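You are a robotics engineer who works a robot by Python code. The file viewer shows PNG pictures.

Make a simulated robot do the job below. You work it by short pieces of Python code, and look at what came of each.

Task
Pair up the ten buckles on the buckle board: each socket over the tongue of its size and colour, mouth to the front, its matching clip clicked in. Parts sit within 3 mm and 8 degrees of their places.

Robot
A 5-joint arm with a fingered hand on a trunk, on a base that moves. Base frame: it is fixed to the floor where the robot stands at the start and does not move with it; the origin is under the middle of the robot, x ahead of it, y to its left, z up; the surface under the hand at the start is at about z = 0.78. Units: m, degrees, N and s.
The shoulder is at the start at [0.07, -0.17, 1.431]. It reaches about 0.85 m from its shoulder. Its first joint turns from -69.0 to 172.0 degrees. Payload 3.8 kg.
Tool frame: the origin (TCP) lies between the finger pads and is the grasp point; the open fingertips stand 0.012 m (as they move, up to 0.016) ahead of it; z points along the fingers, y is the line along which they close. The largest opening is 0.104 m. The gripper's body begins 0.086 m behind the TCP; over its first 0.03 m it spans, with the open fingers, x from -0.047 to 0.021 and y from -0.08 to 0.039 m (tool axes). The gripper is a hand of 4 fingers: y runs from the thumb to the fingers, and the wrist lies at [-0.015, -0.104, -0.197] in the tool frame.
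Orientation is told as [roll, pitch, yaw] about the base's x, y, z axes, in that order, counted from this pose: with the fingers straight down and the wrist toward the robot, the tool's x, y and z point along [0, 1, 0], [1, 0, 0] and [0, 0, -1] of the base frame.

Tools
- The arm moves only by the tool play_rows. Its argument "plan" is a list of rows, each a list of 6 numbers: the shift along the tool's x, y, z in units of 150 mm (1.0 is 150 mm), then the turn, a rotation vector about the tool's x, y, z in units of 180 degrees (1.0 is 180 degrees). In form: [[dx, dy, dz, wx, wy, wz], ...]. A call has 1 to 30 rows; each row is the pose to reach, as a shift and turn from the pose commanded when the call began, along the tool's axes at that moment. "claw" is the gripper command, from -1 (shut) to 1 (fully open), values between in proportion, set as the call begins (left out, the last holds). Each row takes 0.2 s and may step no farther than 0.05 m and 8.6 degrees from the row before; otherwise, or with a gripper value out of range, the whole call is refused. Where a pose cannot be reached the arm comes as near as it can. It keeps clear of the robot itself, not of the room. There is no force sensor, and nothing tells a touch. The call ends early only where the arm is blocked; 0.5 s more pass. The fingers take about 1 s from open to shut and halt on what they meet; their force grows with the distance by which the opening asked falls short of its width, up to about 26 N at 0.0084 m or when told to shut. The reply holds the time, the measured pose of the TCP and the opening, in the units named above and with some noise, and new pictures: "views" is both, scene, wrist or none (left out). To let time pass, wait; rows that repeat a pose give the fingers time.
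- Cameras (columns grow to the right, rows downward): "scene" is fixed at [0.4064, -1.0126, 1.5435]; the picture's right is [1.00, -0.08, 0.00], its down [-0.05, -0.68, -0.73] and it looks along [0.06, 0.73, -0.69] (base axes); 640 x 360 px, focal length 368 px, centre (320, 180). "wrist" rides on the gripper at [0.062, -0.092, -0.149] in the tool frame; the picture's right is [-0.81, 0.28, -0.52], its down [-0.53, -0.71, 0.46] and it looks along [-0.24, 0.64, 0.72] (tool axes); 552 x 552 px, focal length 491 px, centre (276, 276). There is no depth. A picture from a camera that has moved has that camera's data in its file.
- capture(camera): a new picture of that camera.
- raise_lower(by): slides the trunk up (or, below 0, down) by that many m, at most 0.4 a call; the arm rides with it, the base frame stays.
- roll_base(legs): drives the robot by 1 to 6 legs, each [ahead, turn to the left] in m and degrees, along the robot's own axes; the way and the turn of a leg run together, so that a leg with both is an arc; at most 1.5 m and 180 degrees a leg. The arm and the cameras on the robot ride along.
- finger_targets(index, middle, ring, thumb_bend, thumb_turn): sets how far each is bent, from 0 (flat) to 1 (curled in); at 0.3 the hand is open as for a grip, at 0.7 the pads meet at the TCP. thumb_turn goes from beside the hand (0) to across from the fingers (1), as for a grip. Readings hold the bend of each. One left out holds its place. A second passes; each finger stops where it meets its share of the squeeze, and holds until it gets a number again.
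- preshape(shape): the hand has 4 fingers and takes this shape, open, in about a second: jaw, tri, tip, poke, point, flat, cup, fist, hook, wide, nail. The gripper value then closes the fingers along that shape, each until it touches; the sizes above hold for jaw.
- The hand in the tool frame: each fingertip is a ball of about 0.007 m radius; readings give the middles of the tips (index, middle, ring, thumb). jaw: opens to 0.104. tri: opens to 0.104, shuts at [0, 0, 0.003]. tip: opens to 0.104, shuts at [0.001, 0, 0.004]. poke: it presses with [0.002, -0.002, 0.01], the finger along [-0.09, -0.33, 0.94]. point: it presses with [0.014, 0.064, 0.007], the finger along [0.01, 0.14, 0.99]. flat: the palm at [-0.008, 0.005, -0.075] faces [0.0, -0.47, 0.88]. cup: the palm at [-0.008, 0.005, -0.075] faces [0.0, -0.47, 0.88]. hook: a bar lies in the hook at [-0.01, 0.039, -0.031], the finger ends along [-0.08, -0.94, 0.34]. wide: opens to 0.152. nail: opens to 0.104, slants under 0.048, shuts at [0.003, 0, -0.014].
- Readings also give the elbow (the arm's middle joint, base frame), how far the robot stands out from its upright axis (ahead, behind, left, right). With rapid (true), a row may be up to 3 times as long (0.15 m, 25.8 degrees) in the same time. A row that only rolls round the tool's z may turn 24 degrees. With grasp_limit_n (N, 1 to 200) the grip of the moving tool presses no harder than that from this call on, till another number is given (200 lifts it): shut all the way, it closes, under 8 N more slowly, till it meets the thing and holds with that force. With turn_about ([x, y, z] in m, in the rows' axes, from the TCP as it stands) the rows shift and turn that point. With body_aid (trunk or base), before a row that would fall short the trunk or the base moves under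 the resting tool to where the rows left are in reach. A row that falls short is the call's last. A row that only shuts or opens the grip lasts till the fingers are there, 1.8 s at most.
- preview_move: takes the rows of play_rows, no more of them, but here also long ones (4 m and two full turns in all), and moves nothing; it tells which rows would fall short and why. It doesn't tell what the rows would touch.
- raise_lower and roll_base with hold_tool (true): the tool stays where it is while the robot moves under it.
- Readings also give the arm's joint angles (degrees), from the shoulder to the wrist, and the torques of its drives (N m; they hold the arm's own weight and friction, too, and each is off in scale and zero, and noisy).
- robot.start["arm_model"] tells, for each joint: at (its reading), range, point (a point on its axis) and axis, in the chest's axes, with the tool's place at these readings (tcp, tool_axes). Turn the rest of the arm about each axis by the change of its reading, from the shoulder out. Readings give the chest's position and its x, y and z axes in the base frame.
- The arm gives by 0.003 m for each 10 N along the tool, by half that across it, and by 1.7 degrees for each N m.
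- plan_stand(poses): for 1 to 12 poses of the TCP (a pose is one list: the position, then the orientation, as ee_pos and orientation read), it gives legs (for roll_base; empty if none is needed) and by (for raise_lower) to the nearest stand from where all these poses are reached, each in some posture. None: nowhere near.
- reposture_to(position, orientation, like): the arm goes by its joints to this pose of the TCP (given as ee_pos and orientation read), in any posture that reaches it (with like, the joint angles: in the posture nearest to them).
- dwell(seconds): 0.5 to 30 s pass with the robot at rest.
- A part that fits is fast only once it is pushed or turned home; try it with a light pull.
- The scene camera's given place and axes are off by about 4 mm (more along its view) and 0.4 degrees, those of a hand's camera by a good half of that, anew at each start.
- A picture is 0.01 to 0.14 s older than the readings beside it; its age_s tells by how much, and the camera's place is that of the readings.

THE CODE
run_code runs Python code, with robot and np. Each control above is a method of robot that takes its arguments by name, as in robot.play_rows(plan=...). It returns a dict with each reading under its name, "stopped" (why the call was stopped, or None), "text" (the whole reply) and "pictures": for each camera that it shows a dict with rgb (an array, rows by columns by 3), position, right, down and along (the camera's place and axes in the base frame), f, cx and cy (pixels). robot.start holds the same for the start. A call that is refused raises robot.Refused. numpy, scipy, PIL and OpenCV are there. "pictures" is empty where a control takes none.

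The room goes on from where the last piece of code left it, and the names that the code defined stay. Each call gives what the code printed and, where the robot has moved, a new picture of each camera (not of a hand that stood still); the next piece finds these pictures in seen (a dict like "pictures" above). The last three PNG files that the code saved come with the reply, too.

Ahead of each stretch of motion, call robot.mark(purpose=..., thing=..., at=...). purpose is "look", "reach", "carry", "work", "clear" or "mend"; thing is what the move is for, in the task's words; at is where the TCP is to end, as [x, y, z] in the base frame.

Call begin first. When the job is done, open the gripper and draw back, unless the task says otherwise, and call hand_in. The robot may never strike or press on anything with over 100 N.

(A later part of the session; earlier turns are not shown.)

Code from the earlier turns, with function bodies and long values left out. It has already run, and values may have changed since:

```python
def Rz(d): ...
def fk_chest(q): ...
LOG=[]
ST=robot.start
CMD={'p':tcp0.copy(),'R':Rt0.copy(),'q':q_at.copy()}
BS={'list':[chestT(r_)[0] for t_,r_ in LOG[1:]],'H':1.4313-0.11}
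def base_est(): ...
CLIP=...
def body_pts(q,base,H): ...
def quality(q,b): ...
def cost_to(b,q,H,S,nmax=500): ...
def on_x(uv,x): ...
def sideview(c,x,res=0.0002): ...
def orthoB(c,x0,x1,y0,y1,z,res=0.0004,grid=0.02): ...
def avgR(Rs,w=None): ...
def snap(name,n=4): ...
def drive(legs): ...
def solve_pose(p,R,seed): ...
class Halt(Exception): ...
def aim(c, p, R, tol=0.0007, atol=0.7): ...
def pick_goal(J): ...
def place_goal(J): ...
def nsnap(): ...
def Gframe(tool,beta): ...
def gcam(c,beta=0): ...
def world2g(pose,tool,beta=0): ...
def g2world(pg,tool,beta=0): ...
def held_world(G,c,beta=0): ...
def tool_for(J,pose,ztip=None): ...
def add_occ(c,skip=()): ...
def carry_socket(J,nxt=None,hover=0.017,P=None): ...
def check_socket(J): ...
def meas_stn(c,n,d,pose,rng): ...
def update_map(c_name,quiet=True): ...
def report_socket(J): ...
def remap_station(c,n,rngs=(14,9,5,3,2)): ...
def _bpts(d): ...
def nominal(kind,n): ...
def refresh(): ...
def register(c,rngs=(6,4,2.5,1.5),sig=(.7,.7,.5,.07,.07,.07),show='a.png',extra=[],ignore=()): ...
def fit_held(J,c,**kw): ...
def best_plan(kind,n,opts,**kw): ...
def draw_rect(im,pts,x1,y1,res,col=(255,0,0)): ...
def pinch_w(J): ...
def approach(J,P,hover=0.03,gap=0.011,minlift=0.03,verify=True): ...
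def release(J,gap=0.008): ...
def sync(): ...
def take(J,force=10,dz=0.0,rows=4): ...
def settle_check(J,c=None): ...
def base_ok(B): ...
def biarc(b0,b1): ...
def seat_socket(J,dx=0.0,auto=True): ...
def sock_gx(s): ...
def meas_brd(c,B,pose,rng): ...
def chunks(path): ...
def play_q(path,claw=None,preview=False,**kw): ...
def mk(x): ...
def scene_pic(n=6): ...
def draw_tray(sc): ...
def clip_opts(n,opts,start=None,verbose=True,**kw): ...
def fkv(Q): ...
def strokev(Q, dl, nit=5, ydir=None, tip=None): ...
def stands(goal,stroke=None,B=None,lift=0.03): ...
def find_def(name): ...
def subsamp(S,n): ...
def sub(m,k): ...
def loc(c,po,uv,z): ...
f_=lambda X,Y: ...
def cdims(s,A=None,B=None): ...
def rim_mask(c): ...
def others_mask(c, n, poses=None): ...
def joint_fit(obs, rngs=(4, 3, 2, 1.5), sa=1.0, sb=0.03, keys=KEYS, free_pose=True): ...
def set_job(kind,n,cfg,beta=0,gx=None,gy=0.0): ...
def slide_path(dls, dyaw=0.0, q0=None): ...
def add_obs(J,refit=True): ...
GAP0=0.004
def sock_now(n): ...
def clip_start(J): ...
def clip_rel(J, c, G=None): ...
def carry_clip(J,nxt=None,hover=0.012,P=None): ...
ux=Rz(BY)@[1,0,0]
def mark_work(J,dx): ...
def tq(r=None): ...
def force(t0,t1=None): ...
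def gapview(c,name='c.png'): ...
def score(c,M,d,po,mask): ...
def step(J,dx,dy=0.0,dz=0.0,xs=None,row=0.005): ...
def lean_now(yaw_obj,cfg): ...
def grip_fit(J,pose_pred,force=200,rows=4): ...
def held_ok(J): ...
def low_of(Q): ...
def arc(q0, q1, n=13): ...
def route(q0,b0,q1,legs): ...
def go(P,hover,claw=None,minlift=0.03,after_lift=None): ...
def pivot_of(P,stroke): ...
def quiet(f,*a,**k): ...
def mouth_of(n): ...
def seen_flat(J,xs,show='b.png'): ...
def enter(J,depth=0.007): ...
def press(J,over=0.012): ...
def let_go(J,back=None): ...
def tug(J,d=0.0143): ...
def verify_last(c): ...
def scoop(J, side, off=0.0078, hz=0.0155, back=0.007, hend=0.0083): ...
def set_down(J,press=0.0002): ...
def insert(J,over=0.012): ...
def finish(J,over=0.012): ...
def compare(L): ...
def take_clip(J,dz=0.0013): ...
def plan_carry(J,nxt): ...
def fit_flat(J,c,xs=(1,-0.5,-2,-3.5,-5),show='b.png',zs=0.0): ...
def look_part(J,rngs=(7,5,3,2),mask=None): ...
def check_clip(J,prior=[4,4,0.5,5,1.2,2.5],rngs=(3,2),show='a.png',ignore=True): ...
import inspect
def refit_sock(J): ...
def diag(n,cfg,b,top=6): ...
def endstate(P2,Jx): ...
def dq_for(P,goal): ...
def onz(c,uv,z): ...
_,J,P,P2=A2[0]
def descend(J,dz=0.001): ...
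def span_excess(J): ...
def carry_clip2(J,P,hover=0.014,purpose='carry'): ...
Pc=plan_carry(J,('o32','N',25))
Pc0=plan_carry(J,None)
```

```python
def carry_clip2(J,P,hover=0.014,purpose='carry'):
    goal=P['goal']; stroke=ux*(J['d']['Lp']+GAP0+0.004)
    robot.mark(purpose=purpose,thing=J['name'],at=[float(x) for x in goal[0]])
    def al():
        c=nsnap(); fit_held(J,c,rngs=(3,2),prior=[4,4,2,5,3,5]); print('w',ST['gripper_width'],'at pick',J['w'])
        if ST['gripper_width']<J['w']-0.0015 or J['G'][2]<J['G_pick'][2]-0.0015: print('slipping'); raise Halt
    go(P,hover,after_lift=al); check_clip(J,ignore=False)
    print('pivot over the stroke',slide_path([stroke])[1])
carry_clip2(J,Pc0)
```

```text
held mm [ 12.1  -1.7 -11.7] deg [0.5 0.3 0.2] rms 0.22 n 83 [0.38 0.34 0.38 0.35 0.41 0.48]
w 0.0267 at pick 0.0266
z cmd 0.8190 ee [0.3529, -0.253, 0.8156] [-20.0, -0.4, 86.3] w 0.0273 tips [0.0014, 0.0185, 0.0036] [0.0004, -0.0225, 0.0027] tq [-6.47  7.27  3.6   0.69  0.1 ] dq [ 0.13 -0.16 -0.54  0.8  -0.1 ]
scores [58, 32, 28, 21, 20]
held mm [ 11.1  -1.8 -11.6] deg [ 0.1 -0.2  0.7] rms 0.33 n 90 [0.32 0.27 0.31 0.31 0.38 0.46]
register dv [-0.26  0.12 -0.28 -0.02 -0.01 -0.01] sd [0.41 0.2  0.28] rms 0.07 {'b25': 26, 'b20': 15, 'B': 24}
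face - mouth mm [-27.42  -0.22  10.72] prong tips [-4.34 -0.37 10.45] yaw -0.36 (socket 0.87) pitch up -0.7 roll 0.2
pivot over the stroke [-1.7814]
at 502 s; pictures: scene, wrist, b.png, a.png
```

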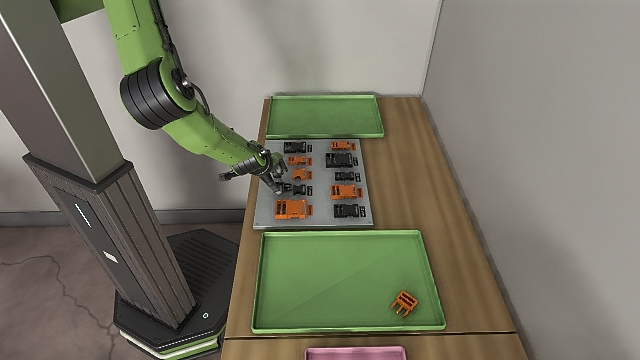

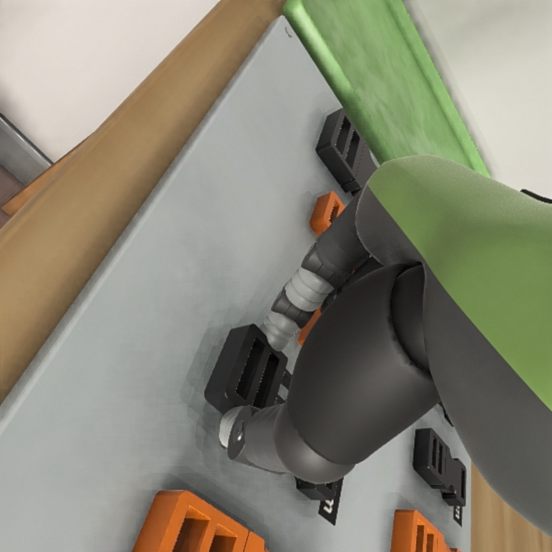

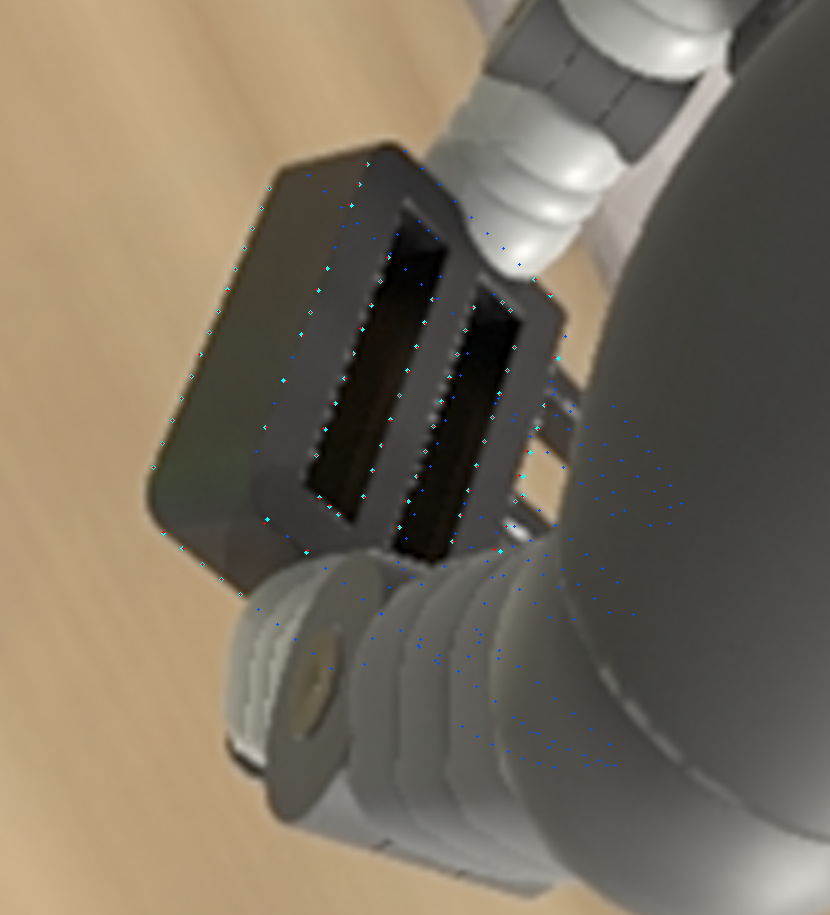

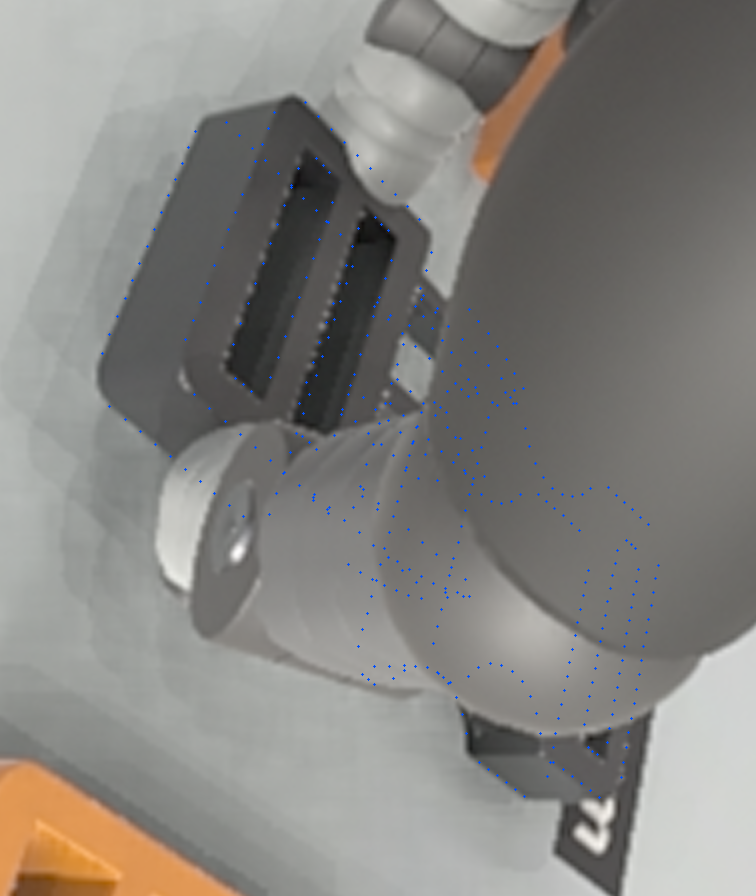

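```python
print(insert(J))
```

```text
aim: shift mm [  0.0119   0.2096 -11.1055] yaw 0.65 tilt [ 0. -0.]
z cmd 0.8079 ee [0.3522, -0.2538, 0.8063] [-20.2, 0.0, 86.4] w 0.0273 tips [0.0014, 0.0185, 0.0036] [0.0004, -0.0225, 0.0027] tq [-5.36  6.43  2.92  0.69 -0.01] dq [ 0.23 -0.26 -0.34  0.2  -0.3 ]
scores [59, 58, 33, 21, 20]
held mm [ 11.2  -1.8 -11.5] deg [-0.  -0.2  0.3] rms 0.34 n 88 [0.32 0.27 0.31 0.32 0.4  0.46]
register dv [-0.13 -0.01 -0.42 -0.03  0.01 -0.02] sd [0.45 0.2  0.27] rms 0.10 {'b25': 20, 'b20': 13, 'B': 21}
face - mouth mm [-27.78  -0.47   0.89] prong tips [-4.7  -0.68  0.82] yaw -0.51 (socket 0.87) pitch up -0.2 roll -0.2
enter: gap 4.7 dy 0.6 dz -1.1 dyaw 0.0
force [-0.   0.3 -0.6] ee [0.3642, -0.254, 0.8045]
clip - home mm [-14.52  -0.7   -0.13] yaw -1.2 tilt [-0.  -0.6] rms 0.34 n 86 scores [61, 61, 32, 32, 32, 21]
entered True
pressed: force [14.7 -0.6 -1.3] pivot -1.7 ee [0.3828, -0.2547, 0.8071] tips [-0.0001, 0.0191, 0.0038] [0.0046, -0.0228, 0.0034]
clip - home mm [1.57 0.93 0.45] yaw -1.4 tilt [0.9 1.3] rms 0.32 n 87 scores [57, 18, 35, 30, 30, 29, 26]
pulled 14.9: force [-8.9  1.3 -6.3] ee [0.3797, -0.2542, 0.8038]
clip - home mm [-0.39  0.18 -0.02] yaw 0.2 tilt [-0.2 -0.6] rms 0.24 n 80 scores [61, 61, 61, 18, 28, 29, 26]
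eased: force [ 4.2 -0.8 -0.8]
z cmd 0.8068 ee [0.3863, -0.2556, 0.8051] [-22.3, -0.3, 86.2] w 0.0411 tips [0.0004, 0.0269, 0.0039] [-0.0002, -0.029, 0.0032] tq [-4.79  7.08  3.06  0.71  0.03] dq [ 0.22 -0.13 -0.43  0.42 -0.2 ]
clip - home mm [ 0.2   0.73 -0.01] yaw -0.3 tilt [ 0.3 -0.3] rms 0.29 n 122 scores [83, 83, 83, 40, 40]
True
at 509 s; pictures: scene, wrist, a.png, b.png
```

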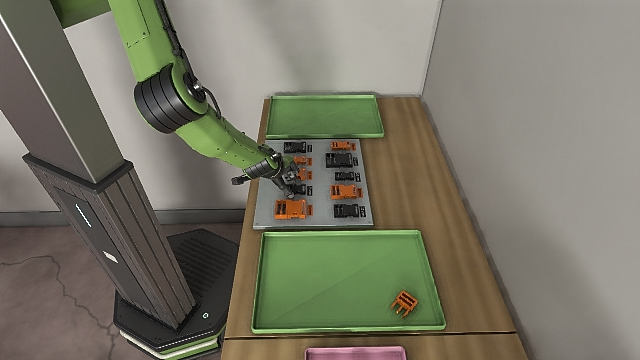

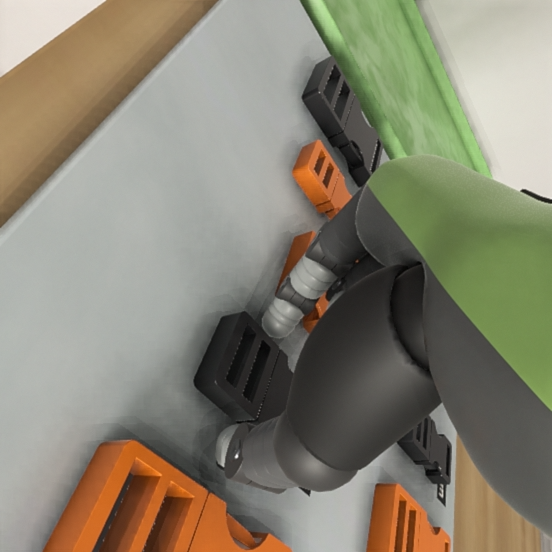

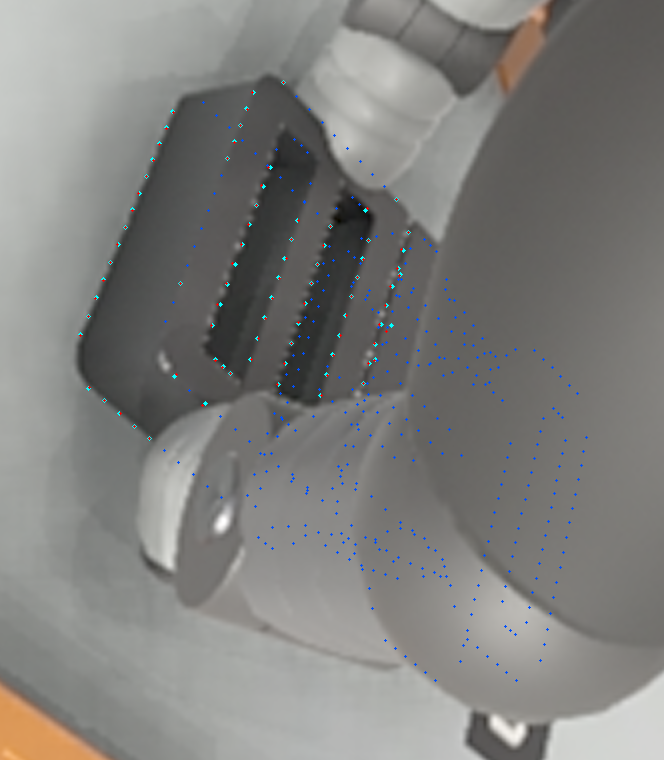

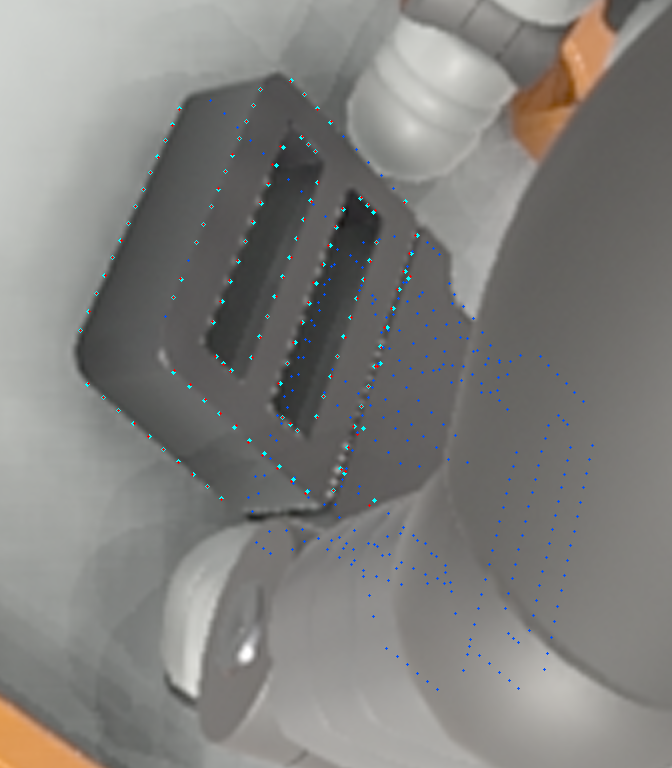

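```python
print(BS['H'],CMD['q'])
R_=compare([('o32',[('N',30),('N',25),('N',20),('N',15),('N',10),('N',0)])])
def show_path(qa,qb,b,H):
    for q in arc(qa,qb)[::2]:
        P_,rad=body_pts(q,b,H); pc,Rc=fk_chest(q)[:2]; Rw=Rz(b[2])@Rc
        print('   ',np.round(q),'tcp',np.round(Rz(b[2])@pc+[b[0],b[1],H],3),'tool z',np.round(Rw[:,2],2),'low %.3f maxx %.3f'%((P_[:,2]-rad).min(),(P_[:,0]+rad).max()))
for tot,Jx,Px,P2 in R_[:2]:
    print(Jx['cfg'],Jx['beta'],Px['order'],P2['order'],'pick',dq_for(Px,None),'place',dq_for(P2,None))
    show_path(CMD['q'],Px['q'],Px['base'],max(Px['Hc'],BS['H']+0.03)); print(); show_path(Px['q'],P2['q'],P2['base'],max(P2['Hc'],P2['H']+0.014))
```

```text
1.42460734718685 [-48.2244  41.1326  84.7266   5.9794   6.4992]
o32 N 25 total 11.5 | legs [] base [-0.08 -0.18 58.92] q [-48.  62.  20.  20. 159.] H 1.24/1.47 | legs [[-0.09, 0.0]] base [-0.12 -0.26 58.92] q [-59.  95.  96.  29.  86.] H 1.23 pivot -4.2
o32 N 20 total 12.0 | legs [] base [-0.08 -0.18 58.92] q [-59.  66.  31.  13. 167.] H 1.23/1.47 | legs [[-0.12, 0.0]] base [-0.14 -0.28 58.92] q [-57.  98.  99.  23.  86.] H 1.22 pivot -4.5
o32 N 0 total 12.8 | legs [[0.02, -45.0]] base [-0.07 -0.17 13.92] q [ 48.  35.  17. -40.  39.] H 1.27/1.46 | legs [[0.0, 30.0]] base [-0.07 -0.17 43.92] q [-60.  92. 122.  -8.  56.] H 1.25 pivot -4.4
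o32 N 30 total 12.9 | legs [[-0.04, 0.0], [-0.0, -10.07]] base [-0.1  -0.22 48.85] q [-48.  72.  44.   4. 162.] H 1.23/1.46 | legs [] base [-0.1  -0.22 48.85] q [-57. 105. 101.  34.  90.] H 1.19 pivot -4.4
o32 N 15 total 14.5 | legs [[0.09, -2.5]] base [-0.03 -0.1  56.42] q [-62.  65.  23.  22. 163.] H 1.21/1.47 | legs [[-0.18, -5.0]] base [-0.14 -0.25 51.42] q [-56. 104. 105.  17.  83.] H 1.21 pivot -5.2
o32 N 10 total 15.3 | legs [[-0.15, -7.5], [-0.01, -28.56]] base [-0.17 -0.3  22.86] q [ 54.  35.  16. -42.  49.] H 1.22/1.47 | legs [[0.0, 35.0]] base [-0.17 -0.3  57.86] q [-54. 102. 103.  12.  84.] H 1.21 pivot -5.8
N 25 base base pick [[-0.8, 0.6, 0.3, 0.0, 0.9, -4.6], [0.2, -0.1, 0.7, -0.8, -0.2, 3.8], [1.5, -0.1, -2.8, 3.3, -2.5, -4.1]] place [[0.1, 0.2, -0.5, 0.5, 0.2, -1.0], [0.2, 0.3, 0.3, -0.3, 0.4, -1.7], [-0.3, 1.2, -0.5, 1.4, -0.7, -2.6]]
    [-48.  41.  85.   6.   6.] tcp [ 0.385 -0.254  0.849] tool z [ 0.38 -0.02 -0.93] low 0.822 maxx 0.429
    [-48.  46.  75.   8.  32.] tcp [ 0.425 -0.311  0.843] tool z [ 0.19 -0.09 -0.98] low 0.822 maxx 0.474
    [-47.  51.  65.  11.  57.] tcp [ 0.471 -0.367  0.853] tool z [ 0.03 -0.09 -1.  ] low 0.836 maxx 0.537
    [-47.  54.  55.  13.  83.] tcp [ 0.517 -0.424  0.876] tool z [-0.06 -0.01 -1.  ] low 0.861 maxx 0.592
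    [-47.  57.  44.  15. 108.] tcp [ 0.562 -0.486  0.911] tool z [-0.04  0.12 -0.99] low 0.893 maxx 0.634
    [-48.  60.  32.  18. 134.] tcp [ 0.601 -0.554  0.959] tool z [ 0.08  0.23 -0.97] low 0.936 maxx 0.658
    [-48.  62.  20.  20. 159.] tcp [ 0.631 -0.624  1.022] tool z [ 0.31  0.29 -0.91] low 0.994 maxx 0.670

    [-48.  62.  20.  20. 159.] tcp [ 0.585 -0.701  0.848] tool z [ 0.31  0.29 -0.91] low 0.820 maxx 0.624
    [-49.  69.  32.  22. 147.] tcp [ 0.626 -0.585  0.852] tool z [ 0.14  0.34 -0.93] low 0.826 maxx 0.681
    [-51.  75.  45.  23. 135.] tcp [ 0.632 -0.47   0.856] tool z [-0.03  0.33 -0.94] low 0.830 maxx 0.703
    [-52.  81.  57.  25. 122.] tcp [ 0.601 -0.368  0.855] tool z [-0.17  0.26 -0.95] low 0.830 maxx 0.682
    [-54.  86.  70.  26. 110.] tcp [ 0.538 -0.285  0.852] tool z [-0.28  0.17 -0.95] low 0.827 maxx 0.621
    [-57.  91.  83.  28.  98.] tcp [ 0.451 -0.225  0.853] tool z [-0.36  0.09 -0.93] low 0.827 maxx 0.547
    [-59.  95.  96.  29.  86.] tcp [ 0.351 -0.188  0.865] tool z [-0.42  0.02 -0.91] low 0.836 maxx 0.497
N 20 base base pick [[-0.6, 0.6, -0.1, 0.3, 0.8, -4.5], [-0.0, 0.0, 0.8, -0.8, 0.0, 2.8], [2.4, -0.8, -2.7, 2.7, -3.6, 0.1]] place [[0.1, 0.2, -0.5, 0.6, 0.2, -1.0], [0.2, 0.4, 0.3, -0.2, 0.4, -2.0], [-0.3, 1.0, -0.5, 1.6, -0.8, -2.4]]
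    [-48.  41.  85.   6.   6.] tcp [ 0.385 -0.254  0.851] tool z [ 0.38 -0.02 -0.93] low 0.824 maxx 0.429
    [-50.  45.  76.   7.  33.] tcp [ 0.405 -0.331  0.84 ] tool z [ 0.15 -0.13 -0.98] low 0.820 maxx 0.457
    [-52.  49.  67.   8.  60.] tcp [ 0.434 -0.402  0.848] tool z [-0.04 -0.14 -0.99] low 0.831 maxx 0.504
    [-54.  53.  58.  10.  87.] tcp [ 0.472 -0.468  0.871] tool z [-0.14 -0.06 -0.99] low 0.853 maxx 0.551
    [-56.  58.  49.  11. 113.] tcp [ 0.52  -0.526  0.91 ] tool z [-0.12  0.05 -0.99] low 0.893 maxx 0.595
    [-58.  62.  40.  12. 140.] tcp [ 0.574 -0.579  0.965] tool z [ 0.02  0.16 -0.99] low 0.945 maxx 0.635
    [-59.  66.  31.  13. 167.] tcp [ 0.631 -0.624  1.035] tool z [ 0.25  0.23 -0.94] low 1.009 maxx 0.671

    [-59.  66.  31.  13. 167.] tcp [ 0.569 -0.726  0.846] tool z [ 0.25  0.23 -0.94] low 0.820 maxx 0.609
    [-58.  74.  41.  15. 153.] tcp [ 0.618 -0.593  0.847] tool z [ 0.09  0.28 -0.95] low 0.822 maxx 0.675
    [-56.  82.  51.  17. 140.] tcp [ 0.628 -0.468  0.852] tool z [-0.05  0.26 -0.96] low 0.830 maxx 0.700
    [-56.  88.  62.  18. 126.] tcp [ 0.599 -0.362  0.855] tool z [-0.15  0.19 -0.97] low 0.833 maxx 0.679
    [-56.  92.  73.  20. 113.] tcp [ 0.537 -0.28   0.852] tool z [-0.23  0.11 -0.97] low 0.830 maxx 0.617
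    [-56.  95.  86.  22. 100.] tcp [ 0.45  -0.223  0.851] tool z [-0.29  0.05 -0.96] low 0.827 maxx 0.534
    [-57.  98.  99.  23.  86.] tcp [ 0.35  -0.188  0.86 ] tool z [-0.34  0.02 -0.94] low 0.835 maxx 0.481
at 509 s; pictures: none, as the robot has not moved
```

```python
_,J,P,P2=R_[0]; print(J['n'],J['cfg'],J['beta'])
approach(J,P,minlift=0.03,gap=0.012)
```

```text
o32 N 25
CHECK black 25 mm clip clip - home mm [ 0.04  0.69 -0.1 ] yaw -0.3 tilt [0.5 0.2] rms 0.31 n 132 scores [86, 86, 86, 42, 43]
z cmd 0.8263 ee [0.6319, -0.6239, 0.8265] [24.8, -0.2, -46.4] w 0.0496 tips [-0.0002, 0.0329, 0.0043] [-0.0001, -0.0328, 0.0037] tq [-6.4  12.8  -2.32 -0.28 -0.01] dq [-0.11  0.08  0.1  -0.14 -0.08]
fit [   0.6225   -0.6303    0.7858 -137.1759] moved mm [-2.0313  0.8742] deg -0.6 rms 0.43 n 70 [58, 50, 58, 59, 25, 58, 30, 50, 38]
at 517 s; pictures: scene, wrist, c.png, a.png
```

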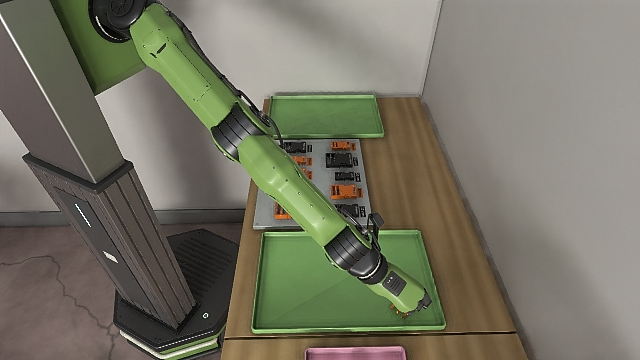

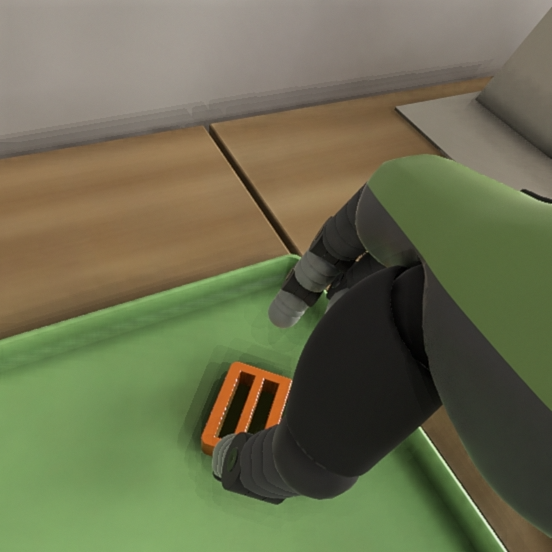

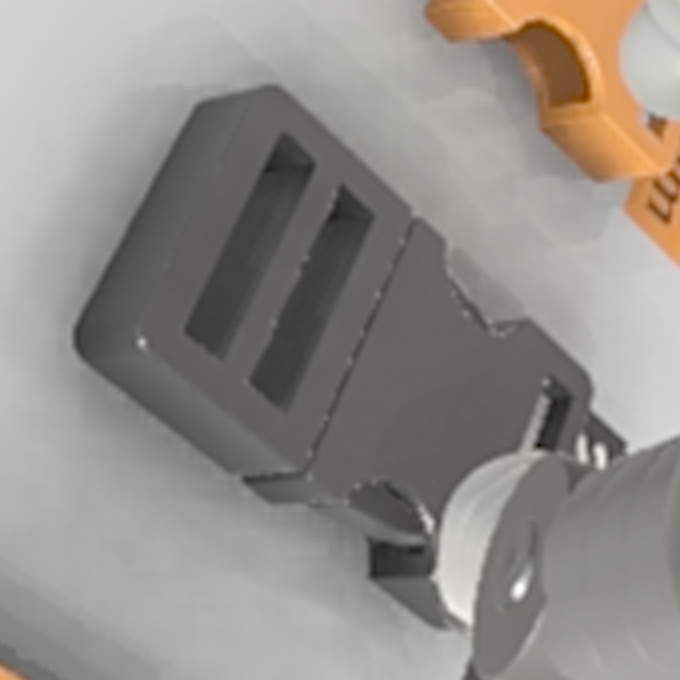

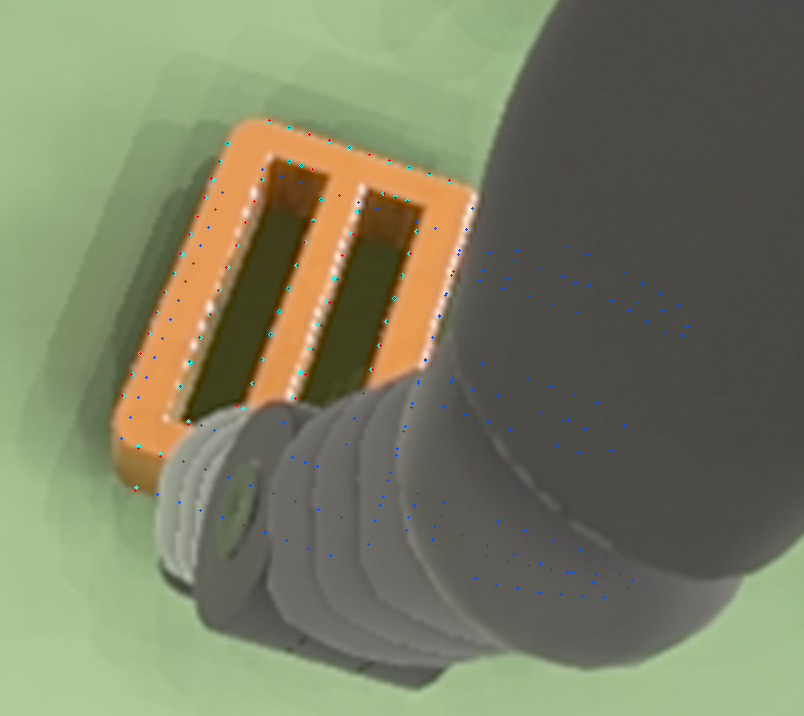

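```python
G0,G1=descend(J,0.0009)
if -0.0119<G0[2]<-0.0100:
    grip_fit(J,J['pose']); CLIP.pop('o32',None)
```

```text
aim: shift mm [ -1.7512   0.8264 -29.3198] yaw -0.70 tilt [ 0.209 -0.026]
z cmd 0.7970 ee [0.6292, -0.6235, 0.7969] [24.8, -0.1, -47.0] w 0.0499 tips [-0.0002, 0.0329, 0.0043] [0.0003, -0.0345, 0.003] tq [-6.5  12.63 -2.35 -0.11  0.05] dq [ 0.22 -0.11 -0.19  0.06 -0.5 ]
refit [   0.6213   -0.6297    0.7864 -137.1287] rms 0.14 n 96 [0.1439 0.114  0.2962 0.1605]
in grip frame [  9.7   0.8 -10.5] [-0.2 -0.1  0.2] | refit [10.2 -0.5 -9.9]
z cmd 0.7970 ee [0.6291, -0.6236, 0.7968] [24.7, -0.1, -47.2] w 0.035 tips [0.0014, 0.0232, 0.0043] [0.0013, -0.0264, 0.0025] tq [-6.44 12.53 -2.58 -0.12  0.  ] dq [ 0.22 -0.11 -0.19  0.06 -0.5 ]
expected [  9.6   0.  -10.4] [-0.1 -0.1  0.2]
scores [53, 26, 23, 18]
held mm [  9.4  -1.1 -10.2] deg [1.4 0.7 1.7] rms 0.31 n 70 [0.14 0.22 0.27 0.19 0.41 0.77]
held True
at 520 s; pictures: scene, wrist, a.png, b.png
```

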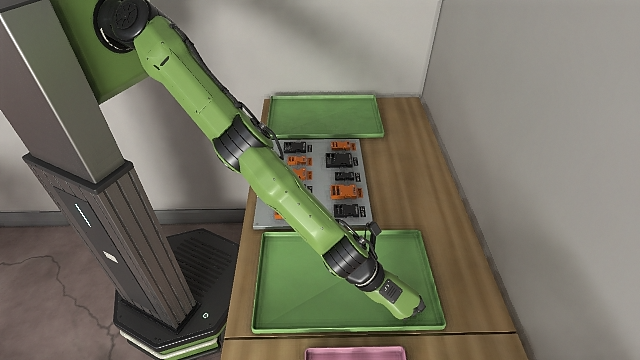

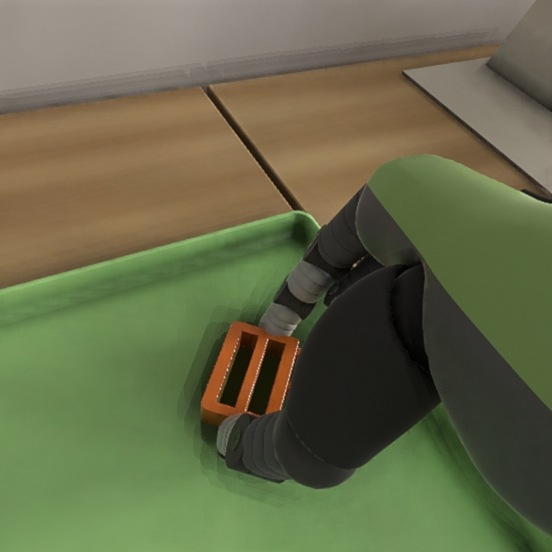

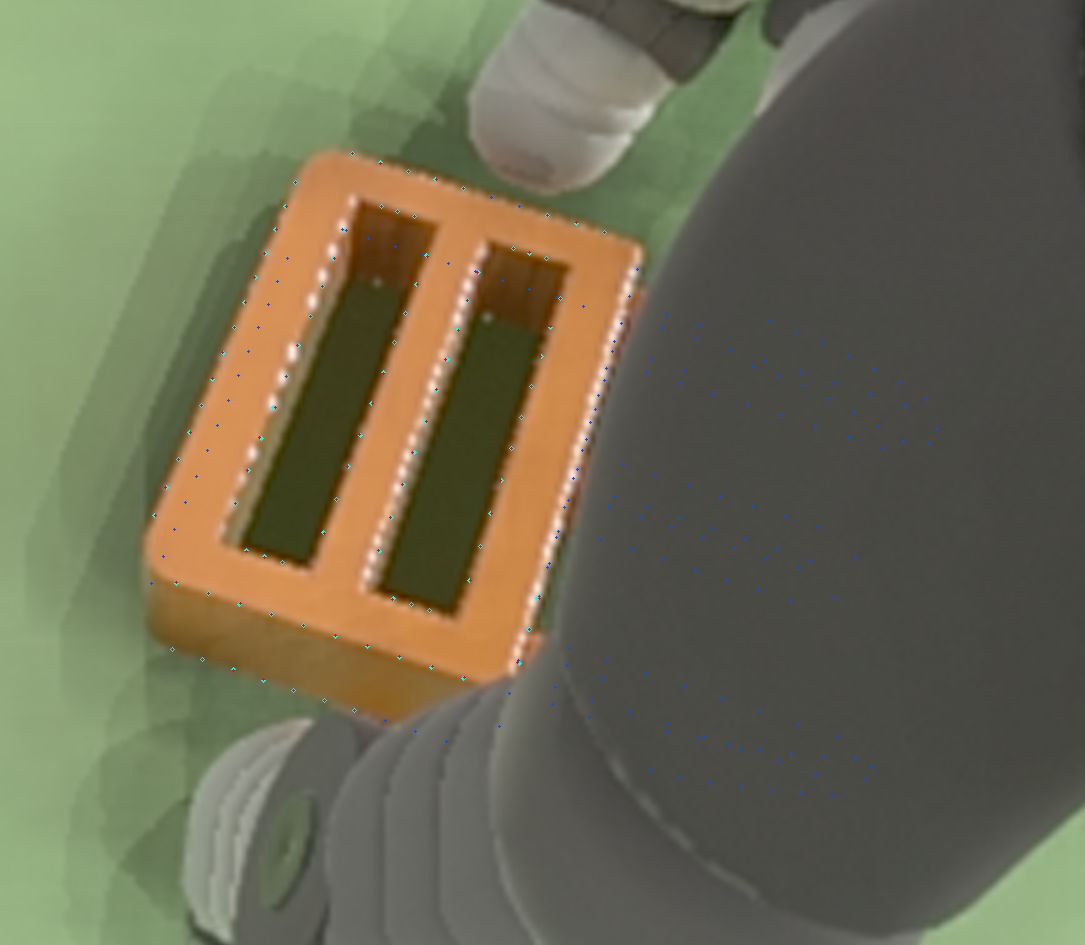

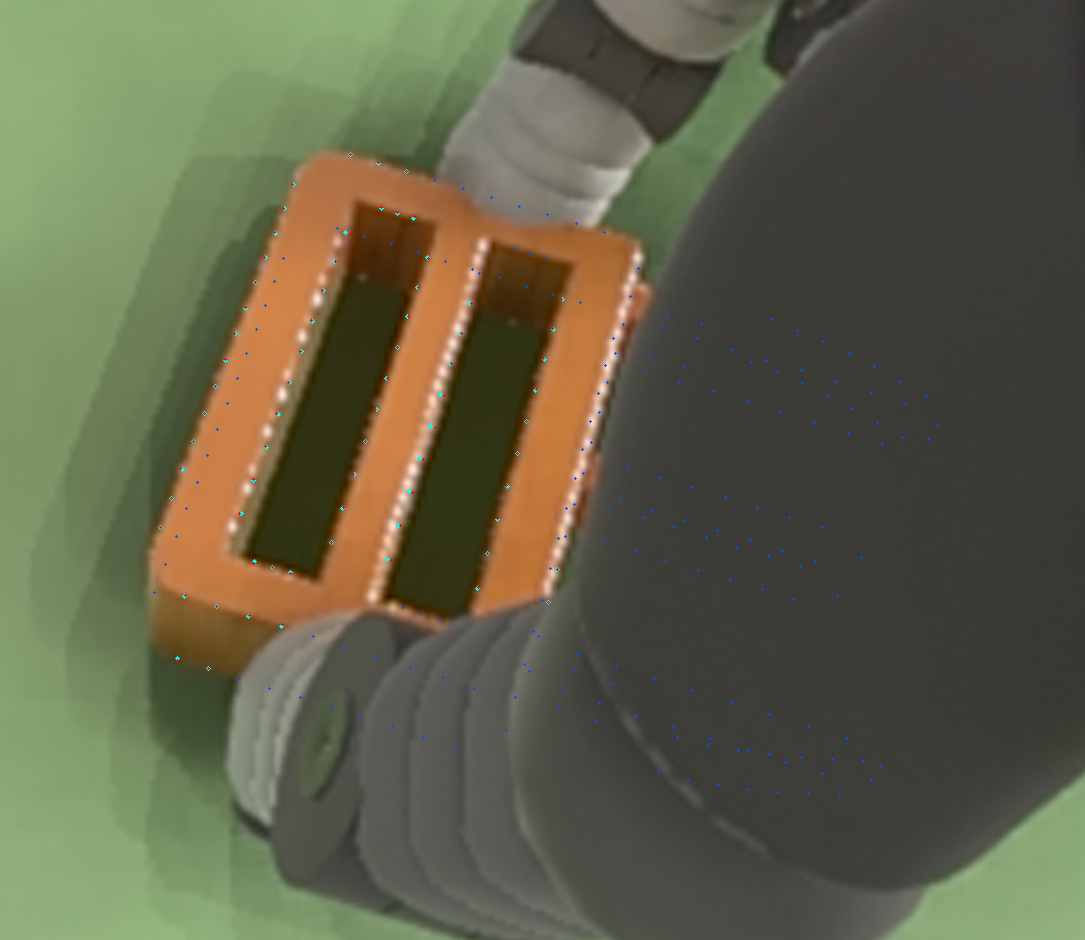

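```python
Pc=plan_carry(J,None); print(dq_for(Pc,None))
b=Pc['base'] if Pc['order']=='base' else base_est()
show_path(CMD['q'],Pc['q'],b,max(Pc['Hc'],Pc['H']+0.014,BS['H']+0.03))
b0=base_est(); print(route(CMD['q'],b0,Pc['q'],Pc['legs']))
print('arm first:'); show_path(CMD['q'],Pc['q'],b0,max(Pc['Hc'],Pc['H']+0.014,BS['H']+0.03))
```

```text
cost 4.1 (3.3) legs [[-0.075, 0.0]] base [-0.1167 -0.2431 58.9161] q [-60.1  92.3  96.7  28.1  83.9] H 1.243 Hc 1.297 base wall -0.098 sens [array([-0.295, -0.519]), np.float64(-0.001), np.float64(3.508)]
pivot -4.2
[[0.1, 0.2, -0.5, 0.5, 0.2, -0.9], [0.2, 0.3, 0.3, -0.3, 0.4, -1.6], [-0.3, 1.2, -0.4, 1.4, -0.7, -2.5]]
    [-48.  61.  21.  19. 159.] tcp [ 0.591 -0.687  0.848] tool z [ 0.31  0.29 -0.91] low 0.820 maxx 0.630
    [-49.  68.  33.  20. 147.] tcp [ 0.629 -0.573  0.85 ] tool z [ 0.14  0.34 -0.93] low 0.823 maxx 0.683
    [-51.  74.  46.  22. 134.] tcp [ 0.632 -0.461  0.851] tool z [-0.03  0.33 -0.95] low 0.826 maxx 0.703
    [-53.  80.  58.  23. 122.] tcp [ 0.6   -0.361  0.849] tool z [-0.17  0.26 -0.95] low 0.825 maxx 0.680
    [-55.  85.  71.  25. 109.] tcp [ 0.536 -0.281  0.846] tool z [-0.28  0.17 -0.95] low 0.821 maxx 0.620
    [-57.  89.  84.  26.  97.] tcp [ 0.45  -0.223  0.847] tool z [-0.36  0.09 -0.93] low 0.821 maxx 0.544
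    [-60.  92.  97.  28.  84.] tcp [ 0.351 -0.188  0.859] tool z [-0.42  0.03 -0.91] low 0.830 maxx 0.494
('base', np.float64(1.29716988714548), np.float64(-0.09812870715807731))
arm first:
    [-48.  61.  21.  19. 159.] tcp [ 0.629 -0.623  0.848] tool z [ 0.31  0.29 -0.91] low 0.820 maxx 0.668
    [-49.  68.  33.  20. 147.] tcp [ 0.668 -0.508  0.85 ] tool z [ 0.14  0.34 -0.93] low 0.823 maxx 0.722
    [-51.  74.  46.  22. 134.] tcp [ 0.671 -0.396  0.851] tool z [-0.03  0.33 -0.95] low 0.826 maxx 0.742
    [-53.  80.  58.  23. 122.] tcp [ 0.638 -0.297  0.849] tool z [-0.17  0.26 -0.95] low 0.825 maxx 0.719
    [-55.  85.  71.  25. 109.] tcp [ 0.575 -0.217  0.846] tool z [-0.28  0.17 -0.95] low 0.821 maxx 0.658
    [-57.  89.  84.  26.  97.] tcp [ 0.489 -0.159  0.847] tool z [-0.36  0.09 -0.93] low 0.821 maxx 0.583
    [-60.  92.  97.  28.  84.] tcp [ 0.389 -0.123  0.859] tool z [-0.42  0.03 -0.91] low 0.830 maxx 0.532
at 520 s; pictures: none, as the robot has not moved
```

```python
Pc['Hc']+=0.006
carry_clip2(J,Pc)
```

```text
held mm [  9.5  -1.4 -10.5] deg [-0.1  1.1  1. ] rms 0.34 n 74 [0.23 0.34 0.67 0.21 0.56 1.07]
w 0.0359 at pick 0.035
base [-0.1149 -0.2428 58.8947] miss [ 0.0018  0.0003 -0.0214]
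z cmd 0.8180 ee [0.3509, -0.188, 0.8177] [25.2, 0.0, 85.5] w 0.0353 tips [-0.0011, 0.0233, 0.0037] [0.0013, -0.0264, 0.0025] tq [ 2.58  7.33  1.23  0.53 -0.02] dq [ 0.01  0.09 -0.04  0.35  0.02]
scores [47, 46, 44, 27, 26]
held mm [ 10.5  -1.6 -10.2] deg [-1.1  0.8 -1.3] rms 0.51 n 70 [0.18 0.26 0.45 0.24 0.48 0.99]
register dv [-1.53  0.22 -0.56 -0.01  0.01  0.05] sd [0.1  0.14 0.18] rms 0.15 {'o32': 20, 'B': 59, 'so32': 27}
face - mouth mm [-31.33  -1.49  13.23] prong tips [-4.78 -2.57 13.74] yaw -2.33 (socket 0.85) pitch up 1.1 roll 0.9
pivot over the stroke [-4.1652]
at 529 s; pictures: scene, wrist, b.png, a.png
```

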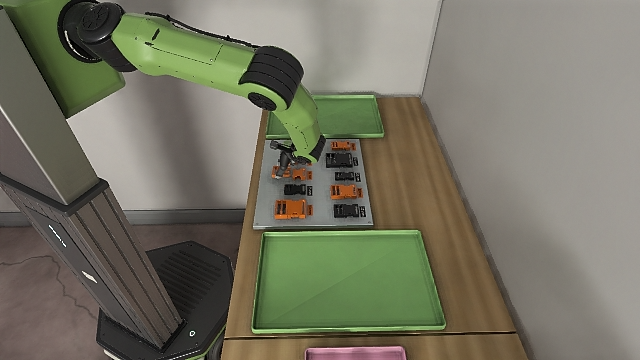

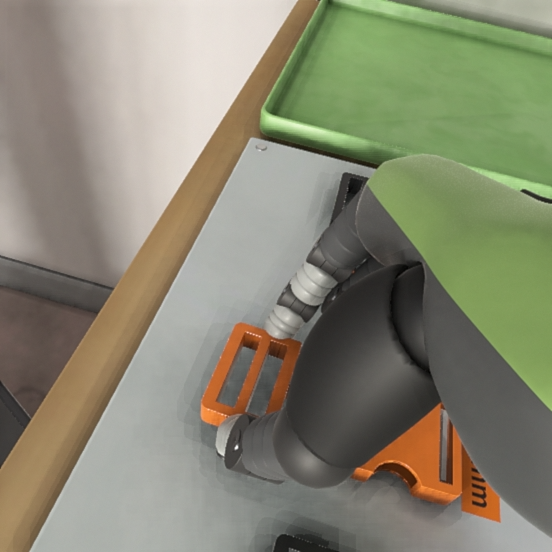

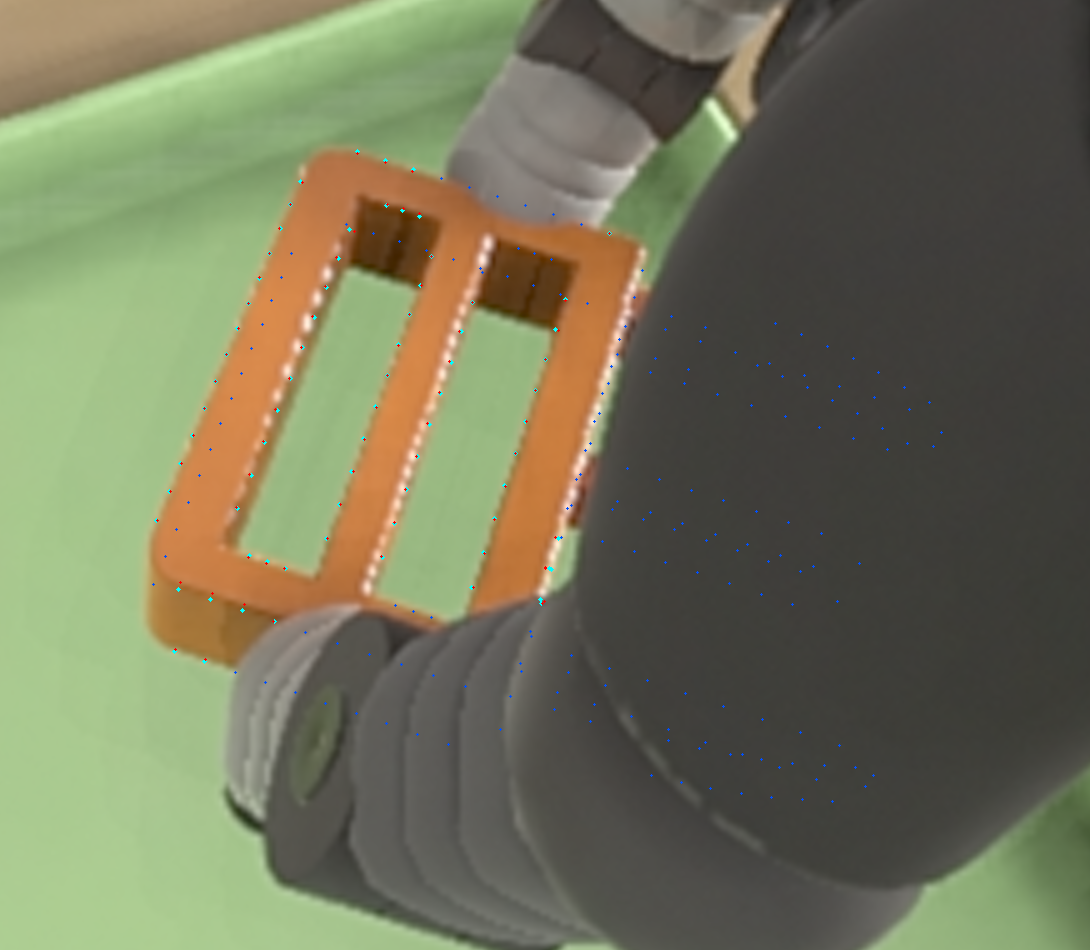

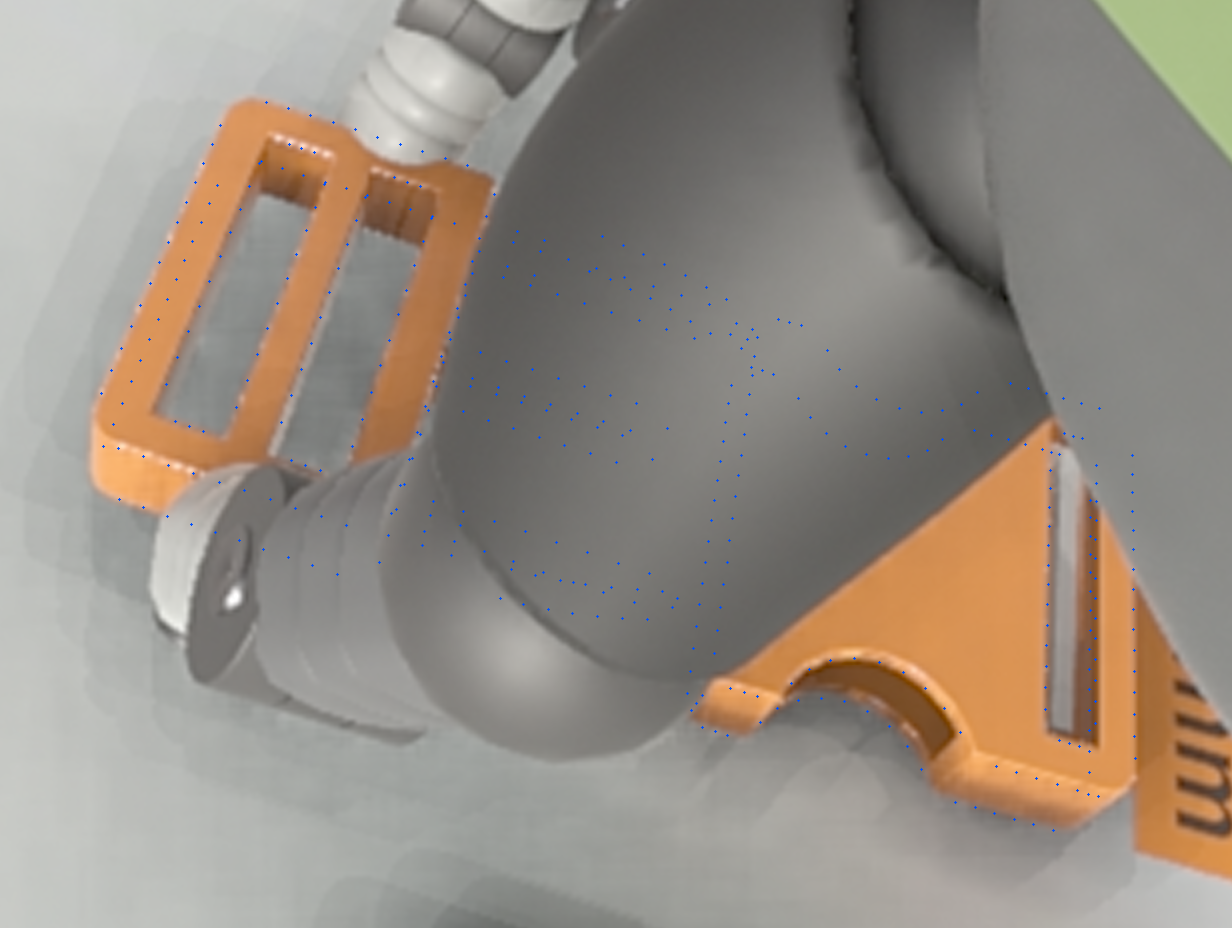

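```python
J['G_pick'][:4]=[0.0095,-0.0014,-0.0104,-0.1]
print(insert(J))
```

```text
aim: shift mm [  0.0573   1.0064 -13.3356] yaw 2.39 tilt [-0.  0.]
z cmd 0.8046 ee [0.3498, -0.1869, 0.8036] [25.2, 0.1, 87.7] w 0.0355 tips [0.0, 0.0217, 0.0032] [0.0015, -0.0273, 0.0026] tq [ 1.72  7.02  1.51  0.11 -0.13] dq [ 0.03  0.14 -0.23  0.28  0.37]
scores [54, 52, 51, 50, 30]
held mm [  9.3  -2.4 -10.2] deg [-1.1 -0.   1.3] rms 0.52 n 76 [0.22 0.25 0.43 0.22 0.48 1.12]
register dv [-1.35 -0.12  0.35 -0.01  0.01  0.03] sd [0.1  0.15 0.18] rms 0.15 {'o32': 18, 'B': 61}
face - mouth mm [-31.8   -1.14   0.1 ] prong tips [-5.23 -1.23 -0.6 ] yaw -0.19 (socket 0.85) pitch up -1.5 roll -0.1
enter: gap 5.2 dy 1.2 dz -0.3 dyaw 0.0
force [ 4.2 -1.3  3.6] ee [0.3601, -0.1854, 0.8031]
clip - home mm [-21.24   0.21   0.2 ] yaw -0.5 tilt [-0.1  0.8] rms 0.60 n 70 scores [26, 47, 49, 49, 23, 22]
entered True
pressed: force [17.1 -1.6  9.4] pivot -4.4 ee [0.385, -0.1876, 0.8032] tips [0.0003, 0.0228, 0.004] [0.0041, -0.025, 0.0036]
clip - home mm [0.18 0.64 0.02] yaw -0.8 tilt [0.3 0.6] rms 0.37 n 78 scores [59, 59, 20, 16, 22, 24, 29]
pulled 16.4: force [-2.1 -2.   2.1] ee [0.3811, -0.187, 0.8038]
clip - home mm [-0.78  0.5   0.03] yaw -1.6 tilt [-0.2  1.1] rms 0.46 n 70 scores [52, 52, 52, 21, 25, 17, 18]
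eased: force [ 6.4 -2.8  8.3]
z cmd 0.8045 ee [0.3858, -0.1872, 0.8045] [20.4, -0.1, 87.9] w 0.0527 tips [-0.0004, 0.0351, 0.0038] [0.0016, -0.0324, 0.0028] tq [ 2.3   8.01  0.36 -0.06 -0.14] dq [ 0.05  0.2  -0.08  0.38  0.16]
clip - home mm [-0.21  0.17  0.17] yaw 0.1 tilt [0.5 0.3] rms 0.40 n 106 scores [74, 75, 75, 26, 36]
True
at 537 s; pictures: scene, wrist, a.png, b.png
```

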